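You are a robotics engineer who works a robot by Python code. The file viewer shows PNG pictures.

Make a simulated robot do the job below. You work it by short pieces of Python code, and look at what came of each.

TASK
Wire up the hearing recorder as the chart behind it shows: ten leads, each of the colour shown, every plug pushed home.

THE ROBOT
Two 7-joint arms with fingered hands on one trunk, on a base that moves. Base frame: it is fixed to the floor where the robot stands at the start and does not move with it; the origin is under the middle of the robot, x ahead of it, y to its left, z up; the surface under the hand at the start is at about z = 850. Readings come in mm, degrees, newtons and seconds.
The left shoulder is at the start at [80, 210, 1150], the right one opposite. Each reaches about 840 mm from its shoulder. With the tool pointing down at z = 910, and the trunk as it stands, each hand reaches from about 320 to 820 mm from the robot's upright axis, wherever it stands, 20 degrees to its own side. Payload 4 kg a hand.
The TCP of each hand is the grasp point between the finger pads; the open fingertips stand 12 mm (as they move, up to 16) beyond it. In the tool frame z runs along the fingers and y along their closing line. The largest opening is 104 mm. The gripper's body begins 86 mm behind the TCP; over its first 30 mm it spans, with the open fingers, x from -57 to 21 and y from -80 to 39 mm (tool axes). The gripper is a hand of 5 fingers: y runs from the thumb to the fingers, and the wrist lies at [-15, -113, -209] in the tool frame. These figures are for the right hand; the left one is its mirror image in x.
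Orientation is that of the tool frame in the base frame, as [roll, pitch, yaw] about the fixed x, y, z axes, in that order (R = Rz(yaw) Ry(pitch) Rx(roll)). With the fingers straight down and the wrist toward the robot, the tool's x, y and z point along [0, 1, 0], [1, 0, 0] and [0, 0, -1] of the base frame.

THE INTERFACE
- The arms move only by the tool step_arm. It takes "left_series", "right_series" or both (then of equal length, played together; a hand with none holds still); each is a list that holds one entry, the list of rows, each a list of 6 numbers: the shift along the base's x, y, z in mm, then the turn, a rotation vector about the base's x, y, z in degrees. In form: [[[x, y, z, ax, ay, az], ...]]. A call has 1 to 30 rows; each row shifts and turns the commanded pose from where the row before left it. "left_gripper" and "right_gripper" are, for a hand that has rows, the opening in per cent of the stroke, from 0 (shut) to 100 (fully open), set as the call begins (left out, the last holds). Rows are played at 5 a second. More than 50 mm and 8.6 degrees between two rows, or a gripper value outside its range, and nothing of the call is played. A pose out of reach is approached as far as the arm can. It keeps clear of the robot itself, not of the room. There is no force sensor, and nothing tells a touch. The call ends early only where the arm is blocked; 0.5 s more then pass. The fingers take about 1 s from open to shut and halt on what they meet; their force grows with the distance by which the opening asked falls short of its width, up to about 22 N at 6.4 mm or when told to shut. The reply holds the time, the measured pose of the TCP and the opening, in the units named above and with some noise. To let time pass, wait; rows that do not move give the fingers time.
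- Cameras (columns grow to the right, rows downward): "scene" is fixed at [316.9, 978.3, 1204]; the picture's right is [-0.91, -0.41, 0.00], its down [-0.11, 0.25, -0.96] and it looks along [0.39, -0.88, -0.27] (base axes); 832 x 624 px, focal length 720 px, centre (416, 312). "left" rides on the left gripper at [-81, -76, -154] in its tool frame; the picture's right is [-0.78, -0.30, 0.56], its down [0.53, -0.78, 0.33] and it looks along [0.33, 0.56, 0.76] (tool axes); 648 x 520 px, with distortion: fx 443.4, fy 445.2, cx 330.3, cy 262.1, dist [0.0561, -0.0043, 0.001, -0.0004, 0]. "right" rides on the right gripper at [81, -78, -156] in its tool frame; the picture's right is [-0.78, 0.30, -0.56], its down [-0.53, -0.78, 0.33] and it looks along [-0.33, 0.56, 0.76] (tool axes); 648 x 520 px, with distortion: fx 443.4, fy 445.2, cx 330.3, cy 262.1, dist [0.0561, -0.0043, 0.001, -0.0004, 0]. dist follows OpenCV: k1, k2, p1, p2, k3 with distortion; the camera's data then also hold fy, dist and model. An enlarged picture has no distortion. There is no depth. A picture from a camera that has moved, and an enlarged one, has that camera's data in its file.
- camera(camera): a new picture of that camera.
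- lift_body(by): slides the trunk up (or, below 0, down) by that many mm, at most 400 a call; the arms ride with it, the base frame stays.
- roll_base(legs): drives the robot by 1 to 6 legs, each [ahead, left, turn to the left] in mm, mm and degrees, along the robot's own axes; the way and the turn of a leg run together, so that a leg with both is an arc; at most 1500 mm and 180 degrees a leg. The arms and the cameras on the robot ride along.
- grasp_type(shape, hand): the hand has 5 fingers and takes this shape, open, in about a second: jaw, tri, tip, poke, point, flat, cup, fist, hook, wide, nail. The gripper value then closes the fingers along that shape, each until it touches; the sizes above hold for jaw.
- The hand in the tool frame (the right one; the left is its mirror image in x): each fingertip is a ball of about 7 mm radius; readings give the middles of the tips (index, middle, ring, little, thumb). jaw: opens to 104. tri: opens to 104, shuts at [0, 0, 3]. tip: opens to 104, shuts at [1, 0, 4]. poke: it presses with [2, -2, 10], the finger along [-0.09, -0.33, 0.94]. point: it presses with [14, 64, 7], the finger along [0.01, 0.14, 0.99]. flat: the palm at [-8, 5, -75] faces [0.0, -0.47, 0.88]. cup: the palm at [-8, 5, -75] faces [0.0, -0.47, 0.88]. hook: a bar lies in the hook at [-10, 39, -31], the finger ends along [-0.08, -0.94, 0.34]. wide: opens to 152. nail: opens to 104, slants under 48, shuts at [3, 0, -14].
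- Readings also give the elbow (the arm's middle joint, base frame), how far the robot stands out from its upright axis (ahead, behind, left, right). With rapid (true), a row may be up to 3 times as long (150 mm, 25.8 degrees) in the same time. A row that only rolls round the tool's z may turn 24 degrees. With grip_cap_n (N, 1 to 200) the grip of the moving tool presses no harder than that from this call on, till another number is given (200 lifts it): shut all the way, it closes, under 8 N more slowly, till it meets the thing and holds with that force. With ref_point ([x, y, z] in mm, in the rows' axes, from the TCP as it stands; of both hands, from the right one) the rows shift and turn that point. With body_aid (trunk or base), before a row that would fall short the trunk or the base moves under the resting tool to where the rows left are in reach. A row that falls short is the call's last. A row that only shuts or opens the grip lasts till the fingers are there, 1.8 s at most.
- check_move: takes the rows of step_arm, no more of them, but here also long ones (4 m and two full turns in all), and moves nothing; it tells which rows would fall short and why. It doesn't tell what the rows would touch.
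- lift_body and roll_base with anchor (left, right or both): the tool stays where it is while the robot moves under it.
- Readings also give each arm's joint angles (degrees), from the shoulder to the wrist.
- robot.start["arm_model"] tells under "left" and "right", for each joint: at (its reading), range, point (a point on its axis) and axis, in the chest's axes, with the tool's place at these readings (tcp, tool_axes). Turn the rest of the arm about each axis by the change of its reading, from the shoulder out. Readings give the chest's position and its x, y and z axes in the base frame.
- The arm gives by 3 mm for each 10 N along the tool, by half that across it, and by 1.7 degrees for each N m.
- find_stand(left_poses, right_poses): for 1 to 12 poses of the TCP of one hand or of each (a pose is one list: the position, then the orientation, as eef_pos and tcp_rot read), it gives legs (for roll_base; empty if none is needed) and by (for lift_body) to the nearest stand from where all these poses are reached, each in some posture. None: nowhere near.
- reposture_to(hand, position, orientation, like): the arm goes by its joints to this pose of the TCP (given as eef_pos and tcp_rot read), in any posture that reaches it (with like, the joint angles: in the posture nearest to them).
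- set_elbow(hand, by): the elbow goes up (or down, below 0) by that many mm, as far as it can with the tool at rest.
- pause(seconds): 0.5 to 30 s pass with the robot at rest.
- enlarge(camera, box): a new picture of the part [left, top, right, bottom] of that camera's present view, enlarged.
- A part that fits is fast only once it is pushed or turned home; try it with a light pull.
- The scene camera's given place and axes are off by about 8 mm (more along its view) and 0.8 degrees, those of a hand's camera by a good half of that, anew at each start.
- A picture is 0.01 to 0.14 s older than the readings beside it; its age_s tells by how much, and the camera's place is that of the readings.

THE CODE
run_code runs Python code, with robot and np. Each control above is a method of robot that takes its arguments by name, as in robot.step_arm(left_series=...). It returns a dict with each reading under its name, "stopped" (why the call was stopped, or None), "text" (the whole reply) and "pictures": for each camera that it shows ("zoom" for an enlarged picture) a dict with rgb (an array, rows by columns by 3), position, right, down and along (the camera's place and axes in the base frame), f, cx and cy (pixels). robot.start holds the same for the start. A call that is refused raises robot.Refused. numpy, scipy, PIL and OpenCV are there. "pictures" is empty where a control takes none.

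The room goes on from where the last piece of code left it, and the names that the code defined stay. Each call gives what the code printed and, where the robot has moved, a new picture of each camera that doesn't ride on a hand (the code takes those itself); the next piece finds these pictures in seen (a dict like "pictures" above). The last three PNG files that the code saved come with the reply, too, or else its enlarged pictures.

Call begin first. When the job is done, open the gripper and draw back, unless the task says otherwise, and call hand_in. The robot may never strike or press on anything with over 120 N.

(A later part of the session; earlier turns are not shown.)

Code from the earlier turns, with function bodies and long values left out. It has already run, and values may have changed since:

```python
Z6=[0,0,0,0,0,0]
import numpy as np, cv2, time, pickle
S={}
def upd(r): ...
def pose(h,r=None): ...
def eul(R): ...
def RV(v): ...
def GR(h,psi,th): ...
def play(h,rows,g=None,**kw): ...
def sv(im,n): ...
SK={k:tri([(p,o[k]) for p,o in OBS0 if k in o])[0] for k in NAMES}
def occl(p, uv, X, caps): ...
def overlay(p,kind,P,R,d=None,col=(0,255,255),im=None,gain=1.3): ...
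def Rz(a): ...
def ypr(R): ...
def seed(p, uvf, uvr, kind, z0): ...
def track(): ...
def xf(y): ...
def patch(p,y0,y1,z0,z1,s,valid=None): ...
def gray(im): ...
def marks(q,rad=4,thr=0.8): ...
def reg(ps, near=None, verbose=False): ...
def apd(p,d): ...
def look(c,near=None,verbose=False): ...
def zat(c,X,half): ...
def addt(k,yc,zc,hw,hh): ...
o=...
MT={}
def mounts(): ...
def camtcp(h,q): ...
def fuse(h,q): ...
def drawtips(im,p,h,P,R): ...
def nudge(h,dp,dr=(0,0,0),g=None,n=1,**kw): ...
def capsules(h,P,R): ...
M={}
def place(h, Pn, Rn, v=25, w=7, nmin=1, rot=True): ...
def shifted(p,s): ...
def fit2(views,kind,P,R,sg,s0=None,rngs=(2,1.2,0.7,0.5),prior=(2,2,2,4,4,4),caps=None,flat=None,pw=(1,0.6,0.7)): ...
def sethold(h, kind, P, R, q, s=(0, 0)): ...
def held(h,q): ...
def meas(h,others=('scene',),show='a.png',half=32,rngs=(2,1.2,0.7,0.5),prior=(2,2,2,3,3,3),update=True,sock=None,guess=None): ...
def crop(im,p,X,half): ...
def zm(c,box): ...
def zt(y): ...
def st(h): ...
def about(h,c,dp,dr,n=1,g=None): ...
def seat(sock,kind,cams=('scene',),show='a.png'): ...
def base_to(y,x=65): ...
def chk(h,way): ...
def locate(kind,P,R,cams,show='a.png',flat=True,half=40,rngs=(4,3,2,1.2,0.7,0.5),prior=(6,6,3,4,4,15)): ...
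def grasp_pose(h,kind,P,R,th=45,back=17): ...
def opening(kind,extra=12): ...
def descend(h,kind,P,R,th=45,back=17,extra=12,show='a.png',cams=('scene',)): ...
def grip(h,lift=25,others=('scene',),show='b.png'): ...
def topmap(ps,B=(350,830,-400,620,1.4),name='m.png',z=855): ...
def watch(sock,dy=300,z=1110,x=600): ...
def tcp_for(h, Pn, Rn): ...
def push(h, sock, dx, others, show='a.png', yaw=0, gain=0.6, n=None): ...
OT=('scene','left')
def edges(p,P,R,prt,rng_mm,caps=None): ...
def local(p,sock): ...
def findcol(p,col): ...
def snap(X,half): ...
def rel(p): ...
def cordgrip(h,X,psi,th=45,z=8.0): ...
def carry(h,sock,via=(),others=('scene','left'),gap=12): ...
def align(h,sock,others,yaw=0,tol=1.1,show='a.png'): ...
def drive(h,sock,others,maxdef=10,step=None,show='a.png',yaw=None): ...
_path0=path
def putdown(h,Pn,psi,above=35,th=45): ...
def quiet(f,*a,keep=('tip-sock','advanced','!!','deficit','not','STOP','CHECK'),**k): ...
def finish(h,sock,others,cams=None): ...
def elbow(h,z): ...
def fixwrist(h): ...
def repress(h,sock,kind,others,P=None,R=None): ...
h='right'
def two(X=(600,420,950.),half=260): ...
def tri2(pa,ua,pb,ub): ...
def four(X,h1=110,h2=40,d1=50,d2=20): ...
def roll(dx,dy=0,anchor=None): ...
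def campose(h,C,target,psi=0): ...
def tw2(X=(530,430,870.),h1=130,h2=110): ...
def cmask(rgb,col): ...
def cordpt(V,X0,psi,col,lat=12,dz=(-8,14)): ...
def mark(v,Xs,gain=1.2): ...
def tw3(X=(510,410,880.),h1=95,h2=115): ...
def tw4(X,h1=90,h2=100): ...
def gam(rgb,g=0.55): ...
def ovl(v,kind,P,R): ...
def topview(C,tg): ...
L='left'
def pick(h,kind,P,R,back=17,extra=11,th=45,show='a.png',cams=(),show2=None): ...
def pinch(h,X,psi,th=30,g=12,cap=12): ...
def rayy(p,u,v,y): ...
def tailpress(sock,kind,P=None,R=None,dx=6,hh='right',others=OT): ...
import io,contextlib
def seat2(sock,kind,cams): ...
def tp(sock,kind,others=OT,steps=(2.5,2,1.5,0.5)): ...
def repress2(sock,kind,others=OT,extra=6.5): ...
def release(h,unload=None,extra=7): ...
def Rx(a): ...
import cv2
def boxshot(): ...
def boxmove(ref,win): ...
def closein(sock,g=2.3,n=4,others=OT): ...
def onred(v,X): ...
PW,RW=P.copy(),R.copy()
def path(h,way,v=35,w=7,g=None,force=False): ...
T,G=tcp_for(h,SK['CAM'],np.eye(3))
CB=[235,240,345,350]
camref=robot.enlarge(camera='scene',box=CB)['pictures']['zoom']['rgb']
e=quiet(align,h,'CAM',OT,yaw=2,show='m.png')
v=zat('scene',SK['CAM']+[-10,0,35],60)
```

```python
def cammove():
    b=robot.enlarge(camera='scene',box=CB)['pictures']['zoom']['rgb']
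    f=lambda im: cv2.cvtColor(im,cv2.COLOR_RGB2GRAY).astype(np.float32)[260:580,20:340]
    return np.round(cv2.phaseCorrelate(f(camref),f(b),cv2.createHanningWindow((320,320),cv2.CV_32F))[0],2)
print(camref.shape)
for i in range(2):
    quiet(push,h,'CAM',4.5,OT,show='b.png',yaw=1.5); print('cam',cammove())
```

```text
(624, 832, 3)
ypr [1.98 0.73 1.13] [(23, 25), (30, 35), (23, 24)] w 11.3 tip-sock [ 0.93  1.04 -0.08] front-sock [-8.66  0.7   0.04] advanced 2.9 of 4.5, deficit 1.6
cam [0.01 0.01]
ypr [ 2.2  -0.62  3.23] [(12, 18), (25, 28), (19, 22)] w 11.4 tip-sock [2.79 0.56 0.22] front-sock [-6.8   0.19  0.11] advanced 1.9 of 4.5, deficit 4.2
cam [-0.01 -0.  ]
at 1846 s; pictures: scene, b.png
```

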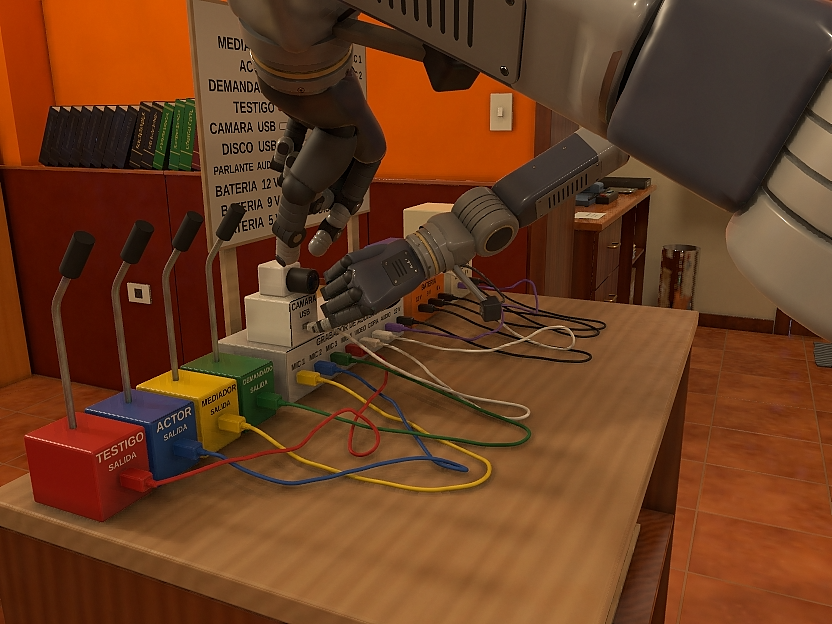

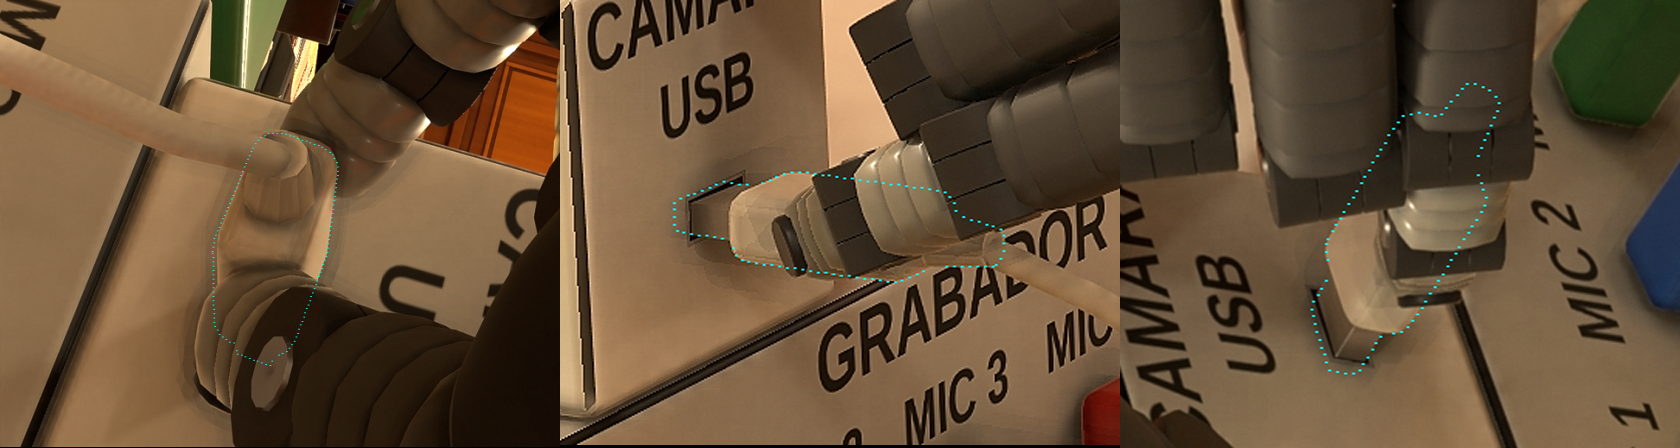

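```python
ok=quiet(drive,h,'CAM',OT,show='b.png',step=4); print(ok,'cam',cammove())
v=zat('scene',SK['CAM']+[-10,0,35],60); sv(gam(v['rgb'],0.7),'a.png')
```

```text
ypr [-0.57 -1.32  1.88] [(28, 30), (24, 27), (7, 10)] w 11.5 tip-sock [4.12 0.45 0.29] front-sock [-5.48  0.55  0.07] advanced 1.3 of 4.0, deficit 6.9
ypr [-0.41 -1.63  2.51] [(21, 23), (21, 22), (8, 8)] w 11.5 tip-sock [7.81 0.18 0.35] front-sock [-1.78  0.25  0.08] advanced 3.7 of 3.0, deficit 6.2
ypr [-1.49 -0.66  2.36] [(20, 22), (18, 25), (4, 6)] w 11.5 tip-sock [ 9.44 -0.65  0.12] front-sock [-0.16 -0.4   0.01] advanced 1.6 of 3.3, deficit 7.9
ypr [-1.12  0.52  1.37] [(26, 26), (16, 19), (8, 8)] w 11.5 tip-sock [ 9.47 -0.47  0.01] front-sock [-0.13 -0.28  0.1 ] advanced 0.0 of 2.0, deficit 9.9
True cam [-0.    0.01]
at 1849 s; pictures: scene, b.png, a.png
```

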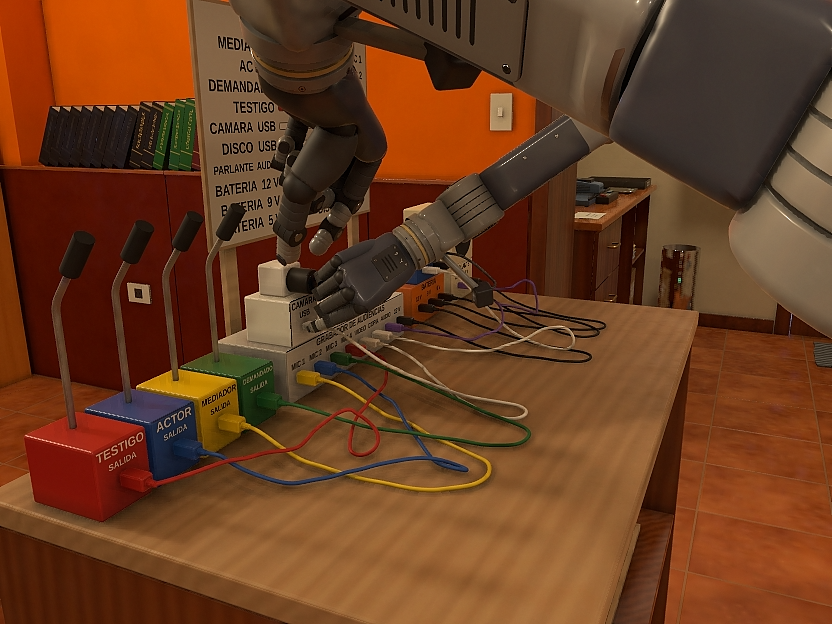

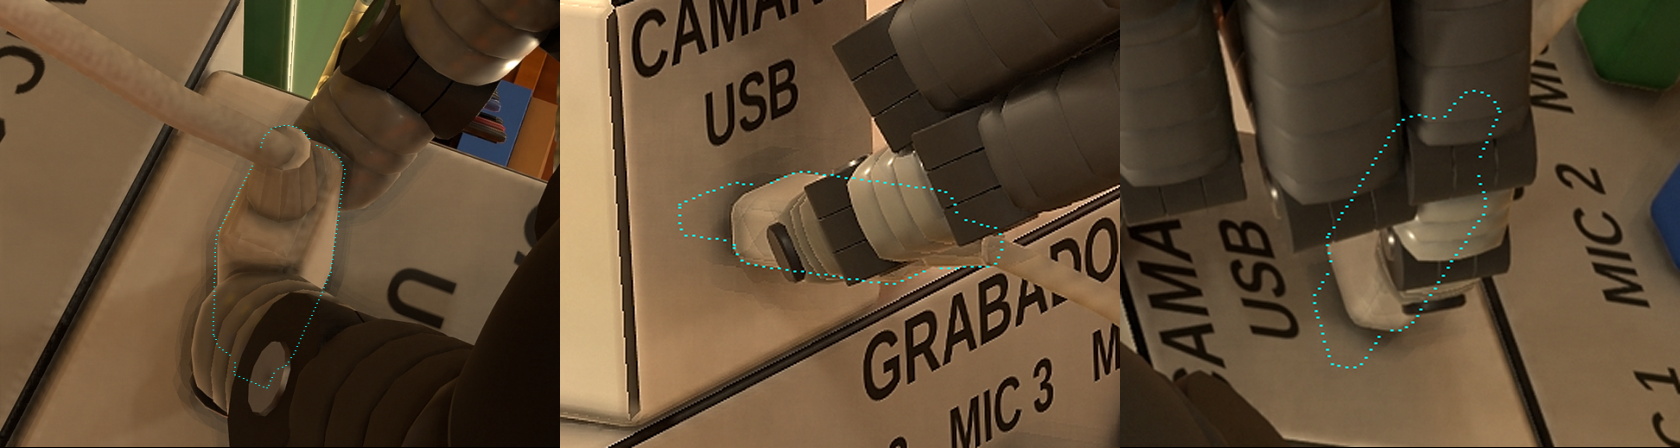

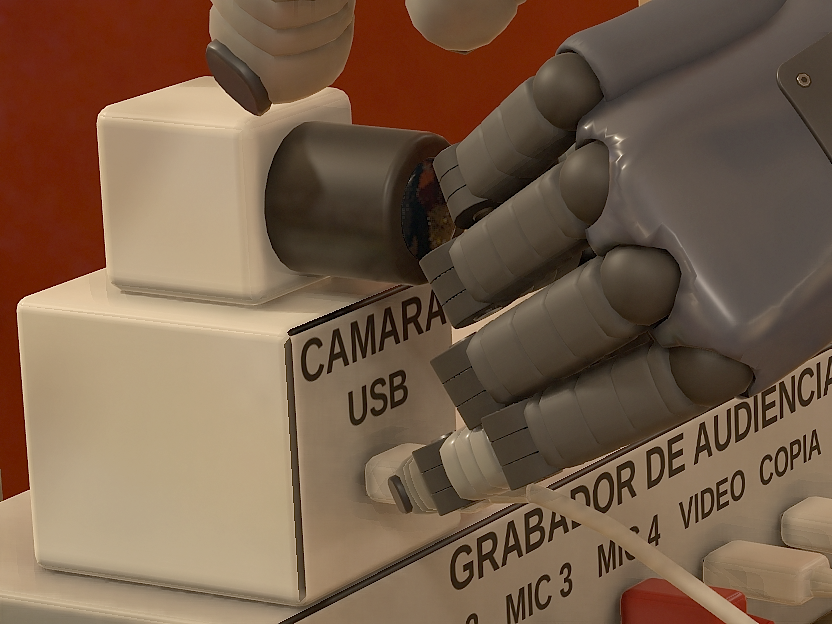

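```python
nudge(h,[-4,0,0],n=2); M['def']=0
play(h,[Z6]*4,g=opening('usb',10))
nudge(h,[-12,0,3],n=2); nudge(h,[-20,0,20],n=2); nudge(h,[-25,0,30],n=2)
seat('CAM','usb',OT+('right',),show='a.png'); print('cam',cammove())
```

```text
CAM front-sock [-0.43  0.27  0.18] [ 0.5  -0.04 -0.  ] [(66, 87), (50, 75), (69, 81)] [(6, [-0.57, 0.24]), (3, [-0.19, -0.11]), (2, [-0.07, 0.03])]
cam [0. 0.]
at 1855 s; pictures: scene, a.png
```

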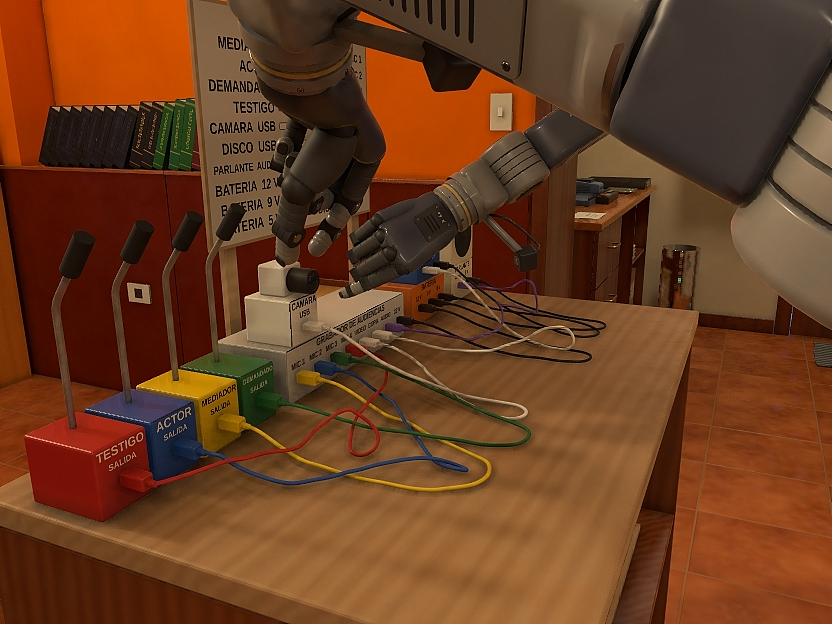

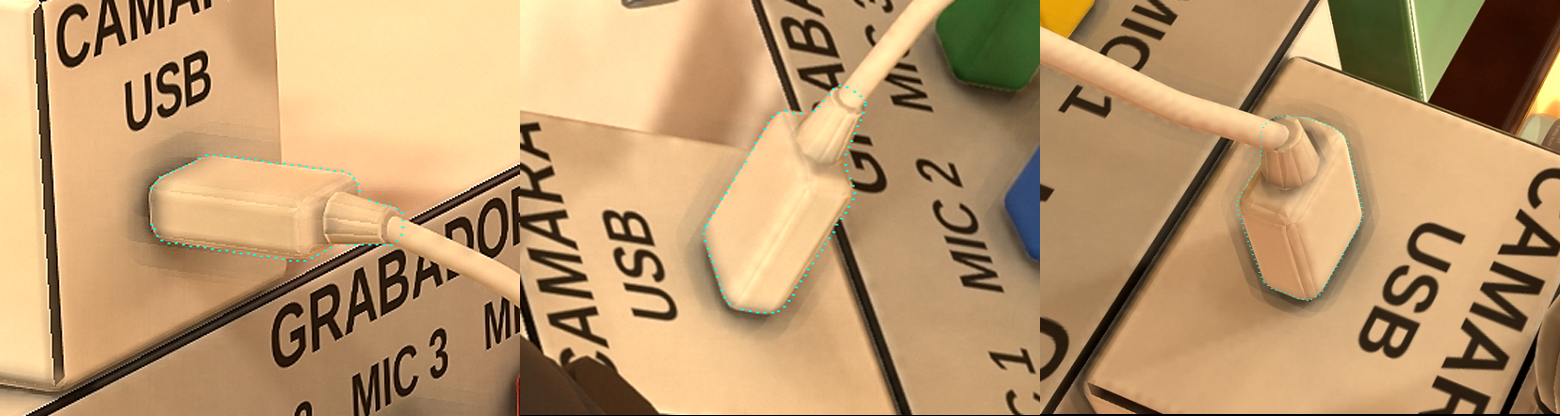

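```python
KIND=dict(TES='jack',ACT='jack',MED='jack',DEM='jack',MIC1='jack',MIC2='jack',MIC3='jack',MIC4='jack',VIDEO='usb',COPIA='usb',AUDIO='mini',G12='dc',B12='dc',B9='dc',B5='dc',PAUD='mini',P9='dc',CAM='usb',DUSB='usb',D5='dc')
FIN={}
def hov(y): 
    with contextlib.redirect_stdout(io.StringIO()): path(h,[([700,y,1010],GR(h,0,45))])
def sweep(names):
    out=[]
    for n in names:
        e,ims=seat(n,KIND[n],OT+('right',),show=None); FIN[n]=e; out.append(ims)
    return out
def sheet(out,name):
    sv(np.vstack([np.hstack([cv2.resize(np.asarray(i),(380,300)) for i in ims]) for ims in out]),name)
path(h,[([690,255,1020],GR(h,0,45))])
path(L,[([590,620,1170],GR(L,0,25))])
base_to(360,58); watch('ACT',dy=240,z=1160)
hov(500); o=sweep(['TES','ACT']); hov(370); o+=sweep(['MED','DEM']); sheet(o,'a.png')
path(L,[([600,620,1130],GR(L,0,25))]); hov(230); o=sweep(['MIC1','MIC2','MIC3','CAM']); sheet(o,'b.png')
```

```text
CHECK right hand would fall short: row 1 (row 1: the arm would meet the robot's body; short by 34.0 mm and 10.0 degrees; another posture of the arm reaches the last pose; with body_aid the robot looks for a place from which the rows are in reach)
Traceback (most recent call last):
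  File "code290", line 12, in <module>
    path(h,[([690,255,1020],GR(h,0,45))])
    ~~~~^^^^^^^^^^^^^^^^^^^^^^^^^^^^^^^^^
  File "code284", line 6, in path
    r=_path0(h,way,v,w,g,force); e=S[h+'_elbow']
RuntimeError: not in reach
at 1855 s; pictures: scene
```

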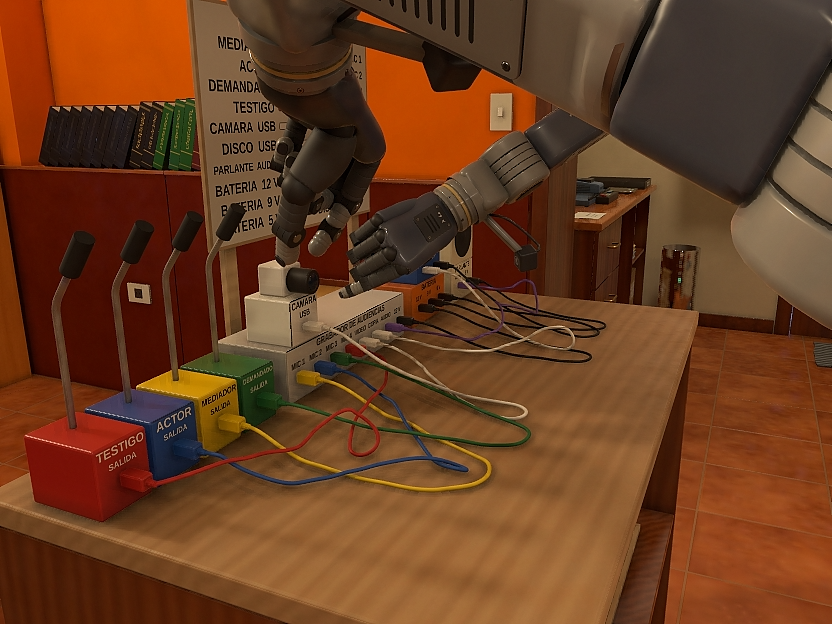

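```python
print(pose(h)[0],S['right_joint angles'],S['right_elbow'])
upd(robot.set_elbow(hand='right',by=-90)); print(pose(h)[0],S['right_joint angles'],S['right_elbow'])
print(chk(h,[([690,255,1020],GR(h,0,45))]))
```

```text
[ 732.5  253.3 1000.7] [18.5, 107.3, -125.8, 77.1, 55.1, -0.1, -8.5] [404.3, -65.8, 1290.4]
[ 732.1  254.  1002.9] [18.7, 106.9, -125.3, 77.2, 47.1, -0.4, -0.9] [405.9, -67.5, 1290.4]
CHECK right hand would fall short: row 1 (row 1: the arm would meet the robot's body; short by 11.0 mm and 3.0 degrees; another posture of the arm reaches the last pose; with body_aid the robot looks for a place from which the rows are in reach)
False
at 1857 s; pictures: scene
```

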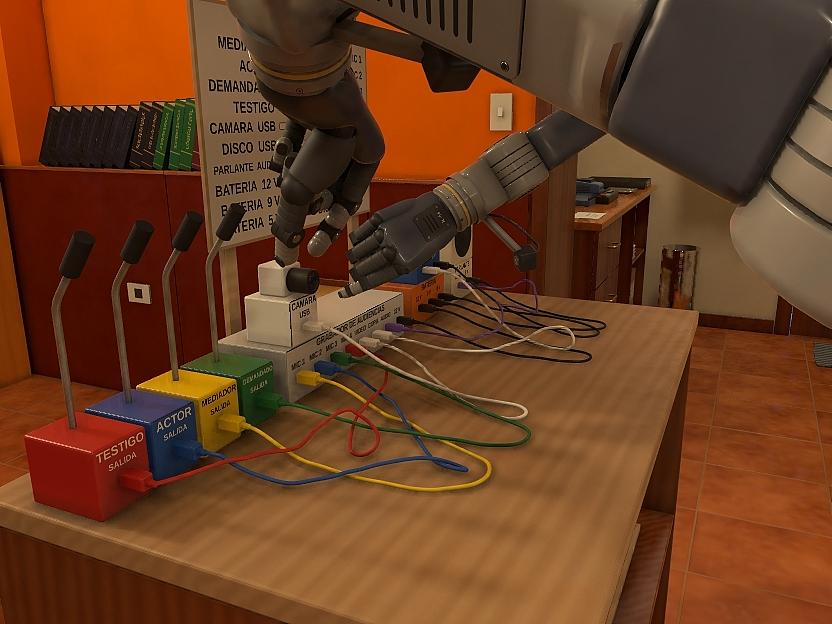

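```python
base_to(250,-100)
upd(robot.lift_body(by=60)); print(pose(h)[0],pose(L)[0])
p0=pose(h)[0]
for tgt,th in ((p0+[0,-20,0],45),(p0+[0,-60,0],45),(p0+[10,-40,20],50)):
    print(chk(h,[(tgt,GR(h,0,th))]))
upd(robot.reposture_to(hand='right',position=[540,170,1120],orientation=[float(x) for x in eul(GR(h,0,45))],like=[42,80,-75,95,85,-45,-55]))
print(pose(h)[0],S['right_joint angles'],S['right_elbow'],S['stopped'])
```

```text
base [-101.9, 249.8, -0.3] None
[ 572.9  248.5 1062.1] [ 441.1  551.7 1170.1]
True
True
True
[ 540.4  170.1 1119.9] [37.5, 81.5, -73.9, 83.8, 83.0, -49.1, -63.3] [202.3, -155.4, 1198.5] None
at 1863 s; pictures: scene
```

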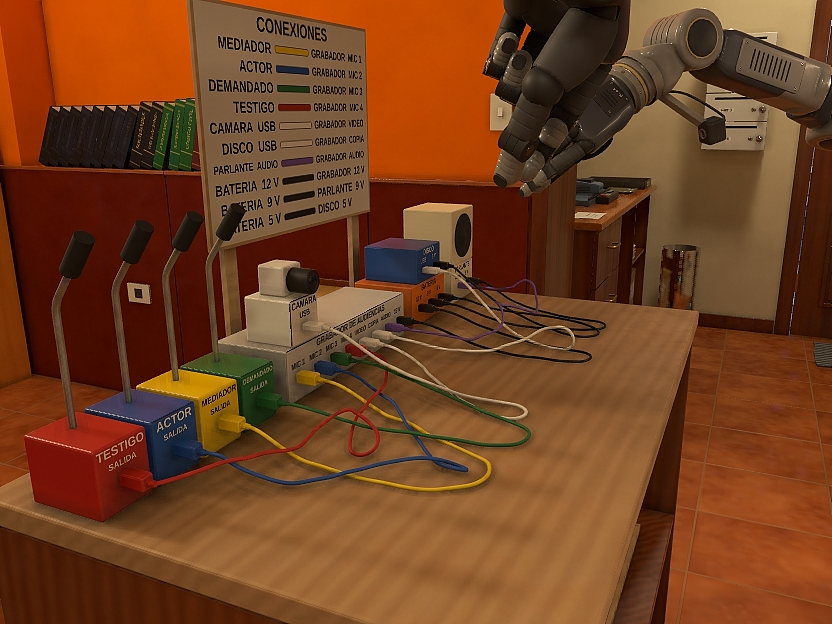

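```python
upd(robot.lift_body(by=-60))
path(h,[([500,170,1070],GR(h,0,45))]); path(L,[([440,610,1160],GR(L,0,25))])
base_to(360,55); watch('ACT',dy=240,z=1160)
hov(500); o=sweep(['TES','ACT']); hov(370); o+=sweep(['MED','DEM']); sheet(o,'a.png')
path(L,[([600,620,1130],GR(L,0,25))]); hov(230); o=sweep(['MIC1','MIC2','MIC3','CAM']); sheet(o,'b.png')
```

```text
right at [ 500.1  168.6 1067. ] err [ 0.1 -1.4 -3. ] [-0.28  0.3   0.12] elbow [186.5, -171.5, 1138.5] q [ 42.  81. -73.  93.  79. -52. -56.]
left at [ 442.   610.5 1159.2] err [ 2.   0.5 -0.8] [-0.27  0.1  -0.23] elbow [99.8, 735.3, 1219.7] q [ 64.  97. -63.  62. -59.  93.  90.]
base [59.7, 355.9, -0.1] None
left at [ 599.5  732.1 1159.7] err [-0.5  -0.14 -0.3 ] [-0.  0. -0.] elbow [255.3, 845.6, 1219.2] q [ 64.  97. -63.  60. -59.  94.  88.]
TES front-sock [-0.24 -0.12  0.27] [ 0.82  0.44 -0.52] [(73, 81), (54, 76), (63, 67)] [(3, [-0.3, 0.18]), (4, [-0.11, -0.05]), (1, [0.0, -0.07])]
ACT front-sock [-0.25  0.01  0.25] [ 0.11  0.23 -2.22] [(69, 87), (63, 94), (60, 74)] [(4, [-0.34, 0.18]), (5, [-0.11, -0.11]), (1, [-0.09, 0.0])]
MED front-sock [-0.33  0.05 -0.1 ] [0.17 0.59 2.4 ] [(72, 82), (64, 83), (88, 93)] [(6, [-0.35, 0.15]), (6, [-0.15, -0.1]), (1, [-0.07, -0.01])]
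DEM front-sock [-0.19 -0.18  0.09] [-1.    0.76 -2.96] [(79, 91), (80, 103), (74, 79)] [(5, [-0.39, 0.21]), (4, [-0.12, -0.08]), (1, [0.04, 0.03])]
left at [ 602.   622.2 1131.9] err [2.  2.2 1.9] [0.09 0.   0.04] elbow [269.2, 839.5, 1209.7] q [ 61.  95. -67.  79. -62.  80. 104.]
MIC1 front-sock [-0.16 -0.52 -0.11] [-0.75  0.68  0.71] [(95, 101), (52, 76), (71, 75)] [(3, [-0.36, 0.16]), (2, [-0.17, -0.11]), None]
MIC2 front-sock [-0.43 -0.15  0.04] [-0.34  0.58 -4.66] [(75, 89), (84, 100), (61, 66)] [(4, [-0.39, 0.17]), (3, [-0.2, -0.06]), (1, [-0.03, 0.02])]
MIC3 front-sock [-0.46 -0.31  0.18] [-0.59  0.58 -0.72] [(94, 101), (54, 75), (92, 93)] [(4, [-0.44, 0.18]), (4, [-0.19, 0.07]), (1, [-0.02, -0.07])]
CAM front-sock [-0.55  0.19  0.27] [ 0.39 -0.14  0.73] [(55, 73), (65, 86), (57, 71)] [(6, [-0.57, 0.24]), (4, [-0.18, -0.02]), (1, [-0.05, 0.04])]
at 1875 s; pictures: scene, a.png, b.png
```

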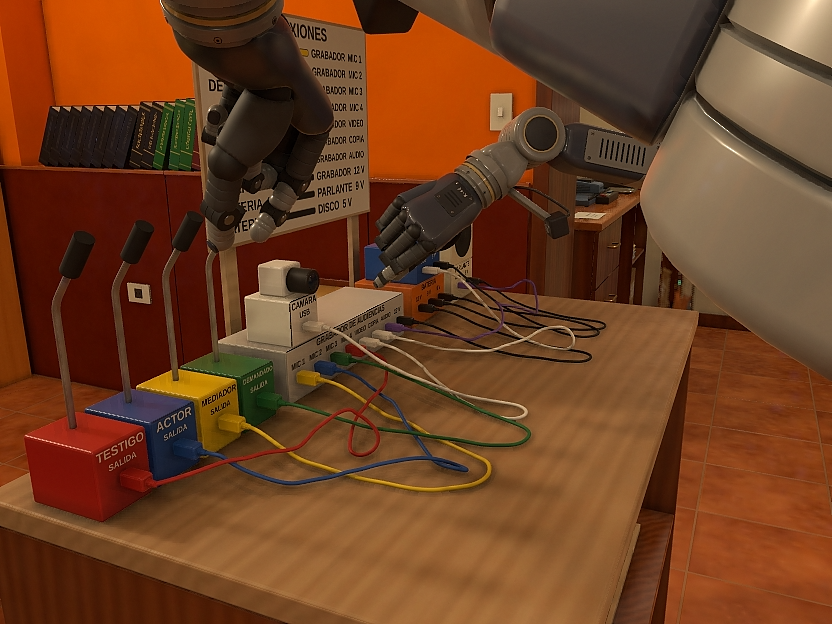

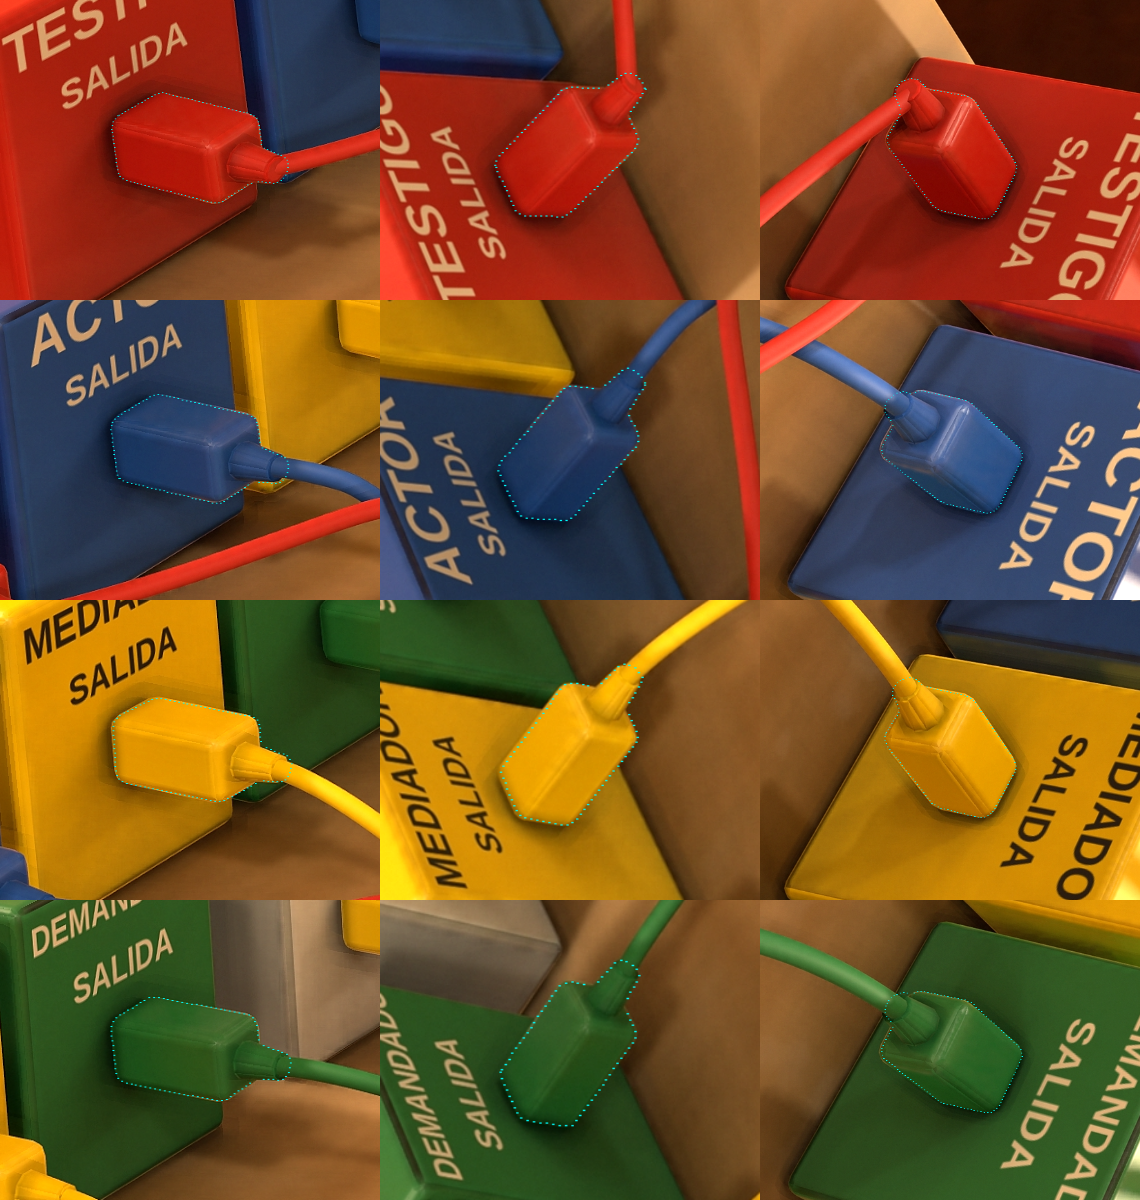

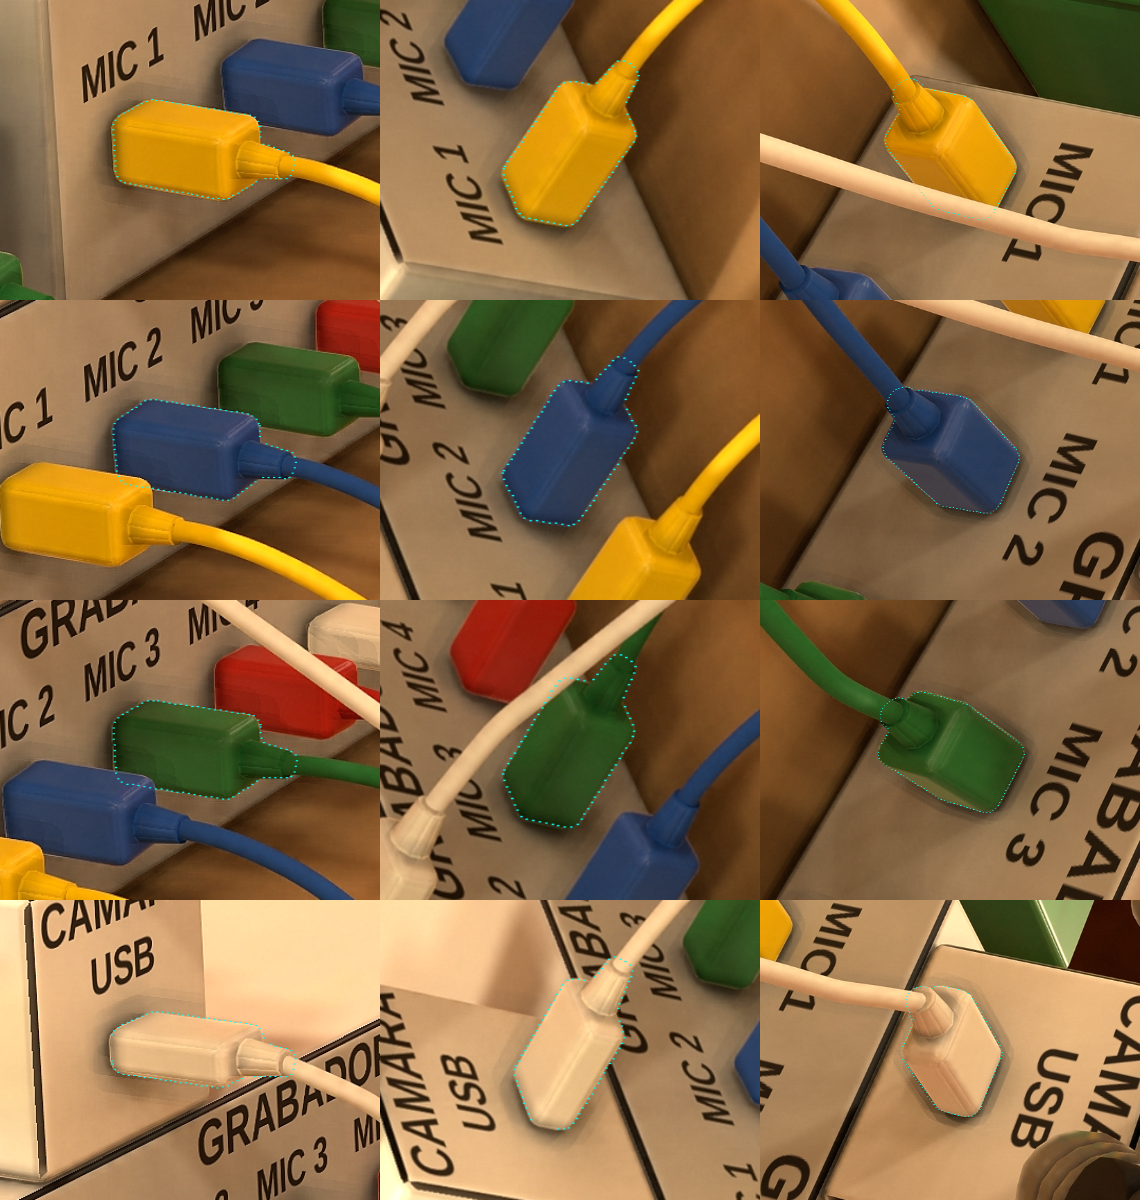

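```python
base_to(150,55); watch('VIDEO')
hov(100); o=sweep(['MIC4','VIDEO','COPIA']); hov(0); o+=sweep(['AUDIO','G12']); sheet(o,'a.png')
base_to(-70,55); watch('B9')
hov(-130); o=sweep(['B12','B9','B5','DUSB']); sheet(o,'b.png')
o=sweep(['D5']); watch('PAUD'); hov(-290); o+=sweep(['PAUD','P9']); sheet(o,'m.png')
```

```text
base [54.6, 149.9, 0.3] None
left at [ 601.4  417.  1110.1] err [1.4  2.56 0.1 ] [0.09 0.   0.14] elbow [262.7, 635.5, 1200.7] q [ 61.  92. -68.  79. -64.  78. 102.]
MIC4 front-sock [-0.51 -0.07  0.2 ] [-0.17 -0.05  1.36] [(74, 79), (100, 103), (82, 84)] [(5, [-0.49, 0.21]), (6, [-0.2, -0.11]), (2, [-0.08, -0.01])]
VIDEO front-sock [-0.87 -0.08  0.32] [-0.08 -1.63  3.02] [(88, 96), (75, 103), (94, 98)] [(6, [-0.57, 0.23]), (7, [-0.21, -0.05]), (1, [-0.07, -0.06])]
COPIA front-sock [-0.78  0.02  0.21] [ 0.15 -2.07  1.63] [(86, 93), (87, 101), (92, 100)] [(6, [-0.58, 0.24]), (6, [-0.17, -0.04]), (1, [-0.06, -0.07])]
AUDIO front-sock [-0.38 -0.23  0.23] [-0.06  0.36  0.85] [(88, 101), (59, 76), (71, 73)] [(5, [-0.56, 0.26]), (5, [-0.22, 0.01]), (1, [-0.05, -0.06])]
G12 front-sock [-0.54 -0.34  0.2 ] [-0.1   0.36  1.72] [(72, 91), (63, 98), (84, 87)] [(3, [-0.56, 0.28]), (3, [-0.21, 0.02]), (1, [-0.06, -0.03])]
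base [52.9, -66.1, 0.0] None
left at [ 597.9  169.4 1109.1] err [-2.1   0.89 -0.9 ] [-0.09  0.1  -0.24] elbow [272.2, 413.4, 1201.9] q [ 60.  93. -69.  82. -64.  75. 106.]
B12 front-sock [-0.32 -0.3   0.02] [-1.08  0.91 -3.39] [(88, 103), (49, 59), (45, 45)] [(4, [-0.53, 0.19]), (3, [-0.12, -0.11]), None]
B9 front-sock [-0.19 -0.47  0.2 ] [-1.07  0.14  1.51] [(77, 95), (47, 77), (49, 53)] [(5, [-0.52, 0.17]), (3, [-0.13, -0.08]), None]
B5 front-sock [-0.28 -0.36  0.1 ] [-0.73 -0.13  2.56] [(77, 105), (34, 52), (44, 48)] [(4, [-0.52, 0.18]), (1, [-0.13, -0.13]), (1, [-0.07, -0.09])]
DUSB front-sock [-0.73  0.29  0.39] [-0.15 -0.61  0.57] [(88, 100), (72, 96), (62, 64)] [(8, [-0.69, 0.29]), (5, [-0.13, -0.08]), (2, [-0.06, -0.0])]
D5 front-sock [-0.3  -0.17 -0.08] [-0.65  0.55 -0.7 ] [(72, 95), (52, 66), (54, 57)] [(8, [-0.72, 0.29]), (4, [-0.11, -0.05]), (1, [-0.06, -0.06])]
left at [ 603.3   30.2 1111.1] err [3.3  0.25 1.1 ] [ 0.18 -0.1   0.38] elbow [336.8, 362.8, 1232.4] q [ 44.  99. -75.  88. -71.  63. 127.]
PAUD front-sock [-0.23 -0.01  0.26] [-0.02 -0.1   1.36] [(61, 80), (62, 81), (72, 72)] [(1, [-0.43, 0.09]), (4, [-0.18, -0.06]), (1, [-0.04, -0.05])]
P9 front-sock [-0.39 -0.14  0.05] [-0.38  0.05  0.93] [(72, 83), (51, 113), (81, 82)] [(1, [-0.44, 0.09]), (4, [-0.17, -0.02]), (1, [-0.06, -0.05])]
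at 1887 s; pictures: scene, a.png, b.png, m.png
```

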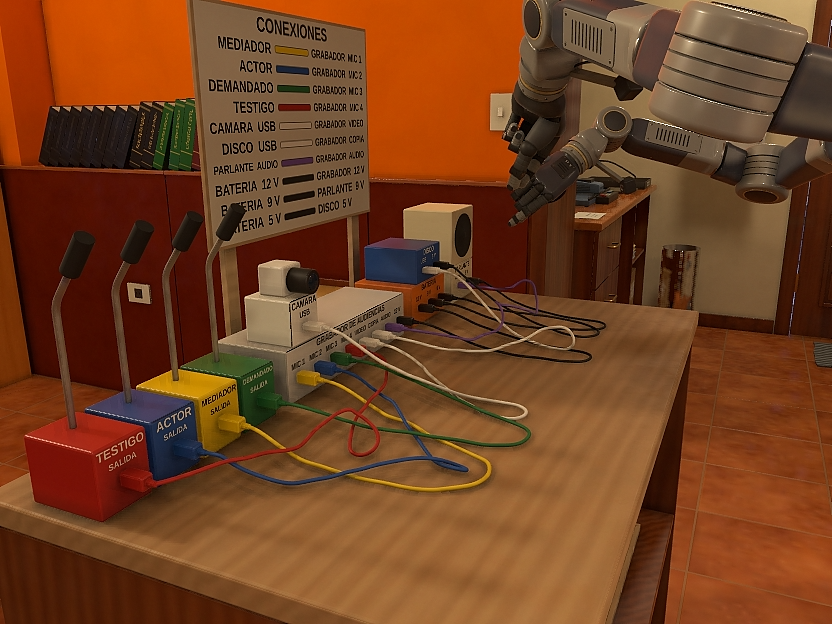

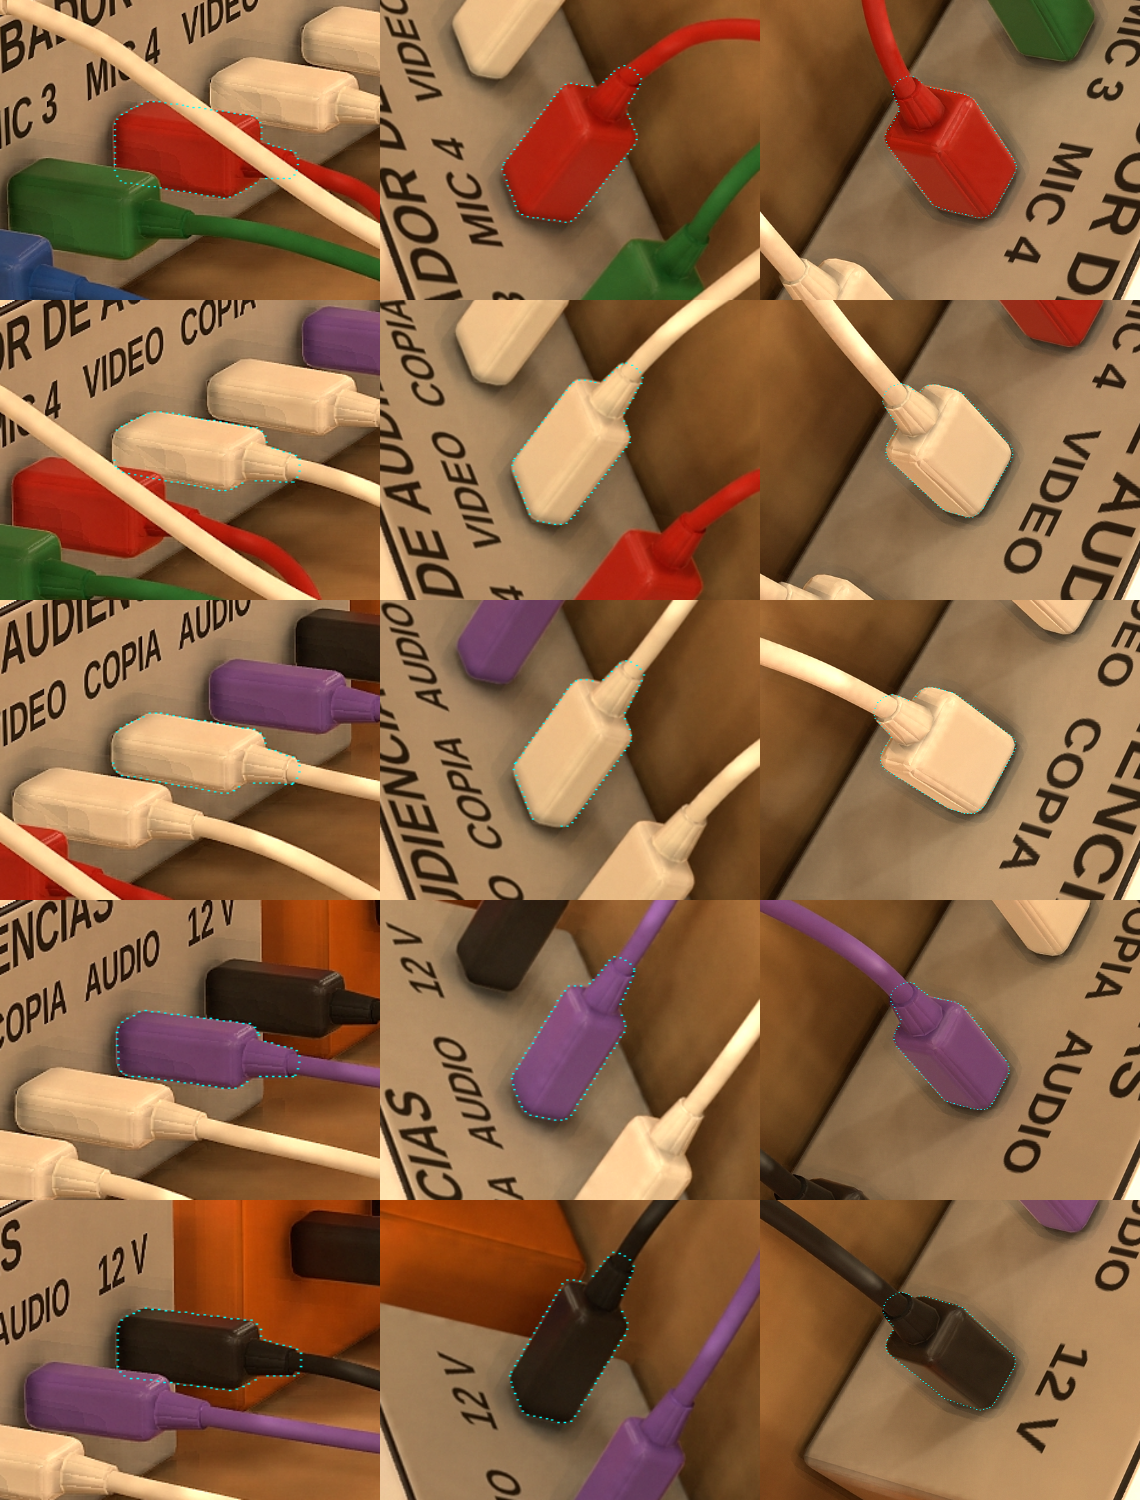

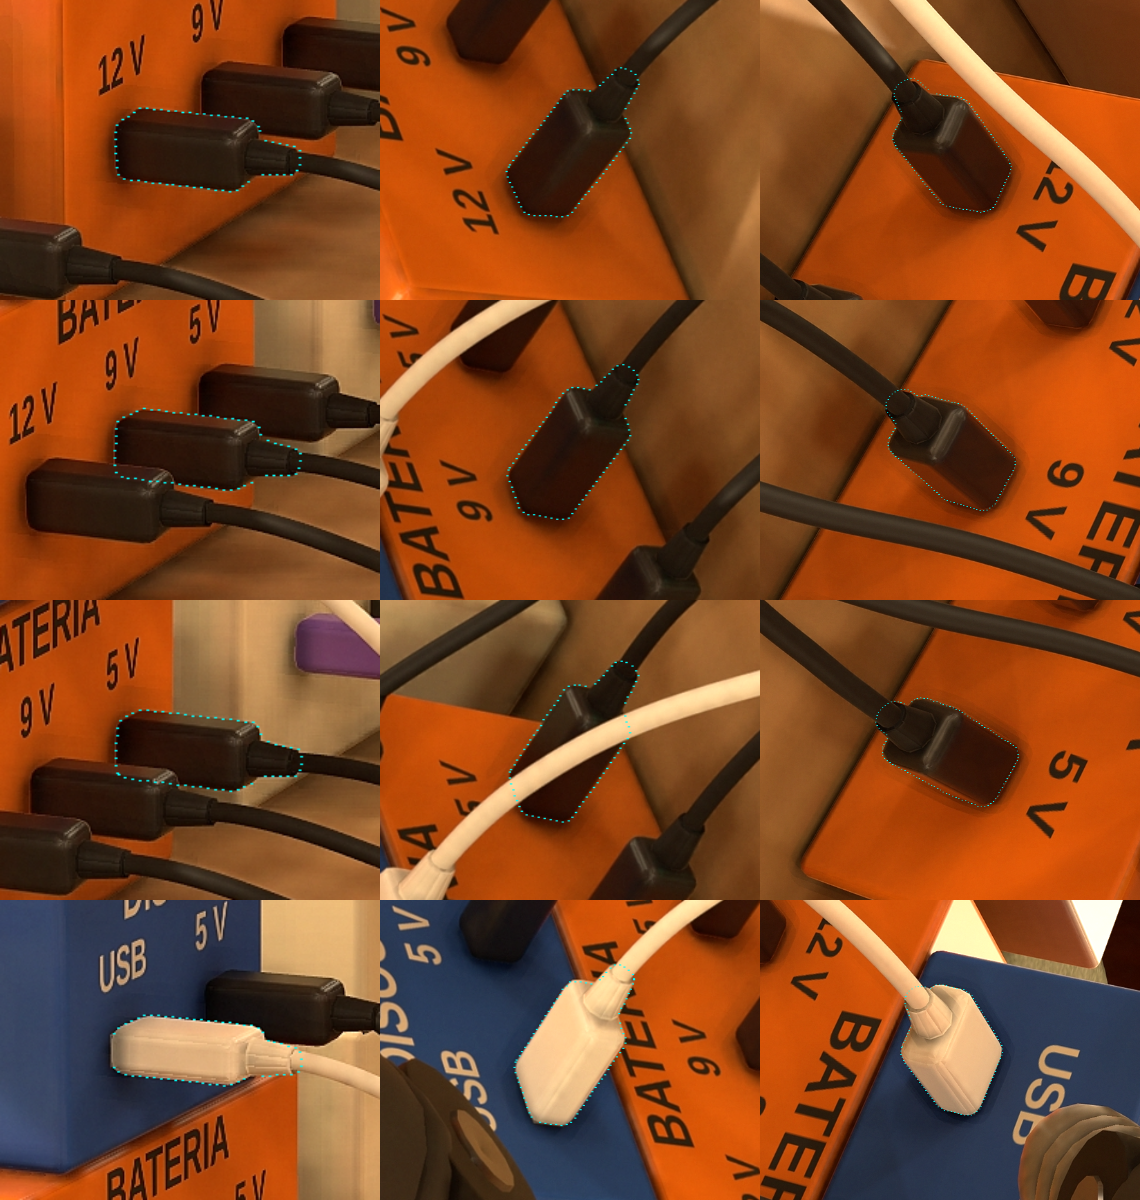

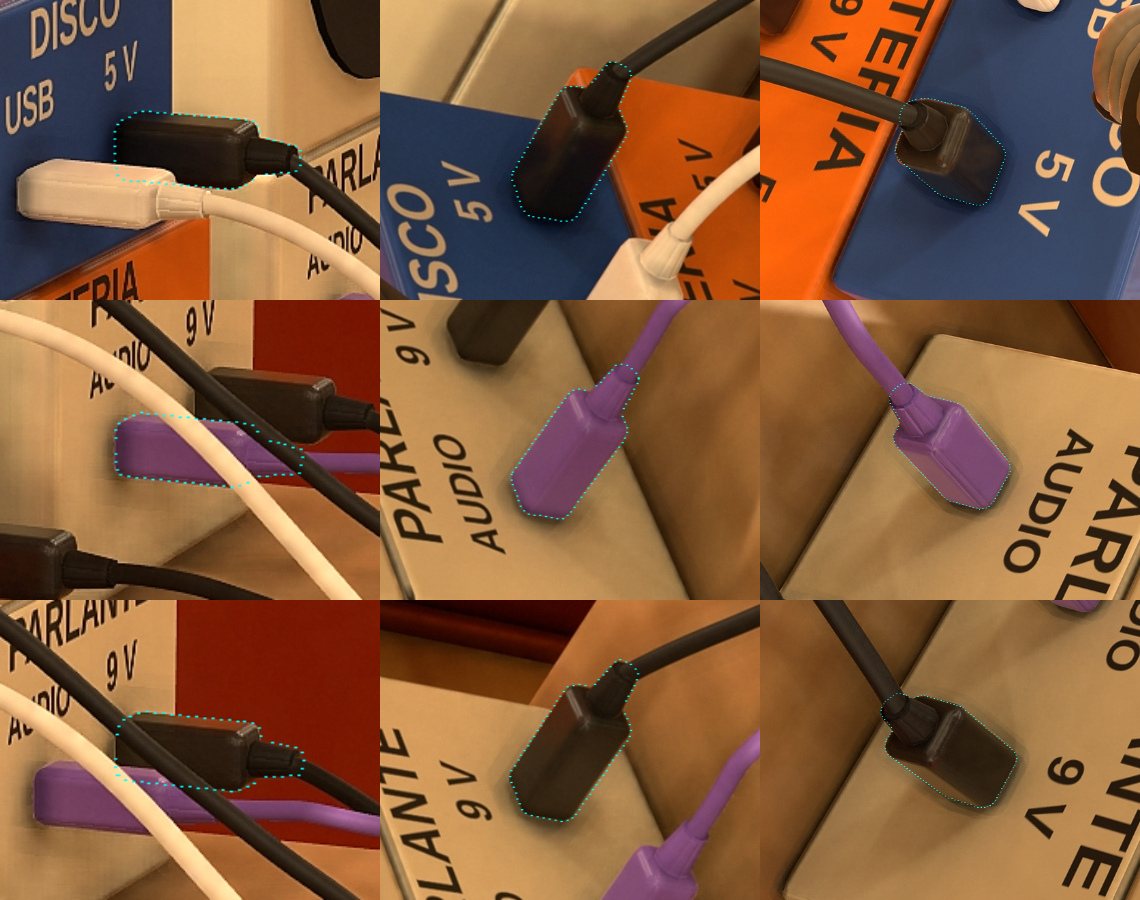

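```python
path(h,[([620,-330,1100],GR(h,0,45))])
q=look('right'); sv(gam(q['rgb'],0.75),'b.png')
path(L,[([540,130,1120],GR(L,0,25))])
q=look('left'); z=robot.enlarge(camera='left',box=[230,0,648,335]); sv(gam(z['pictures']['zoom']['rgb'],0.75),'a.png')
z=robot.enlarge(camera='scene',box=[150,0,430,250]); sv(gam(z['pictures']['zoom']['rgb'],0.8),'m.png')
```

```text
right at [ 621.8 -328.  1102.1] err [1.8 2.  2.1] [-0.21 -0.2  -0.41] elbow [237.5, -549.3, 1125.4] q [ 66.  78. -63.  92. 101. -66. -85.]
left at [ 538.   130.2 1119.1] err [-2.   0.2 -0.9] [-0.  0. -0.] elbow [246.8, 424.9, 1207.2] q [ 65.  95. -67.  98. -64.  72. 118.]
at 1891 s; pictures: scene, b.png, a.png, m.png
```

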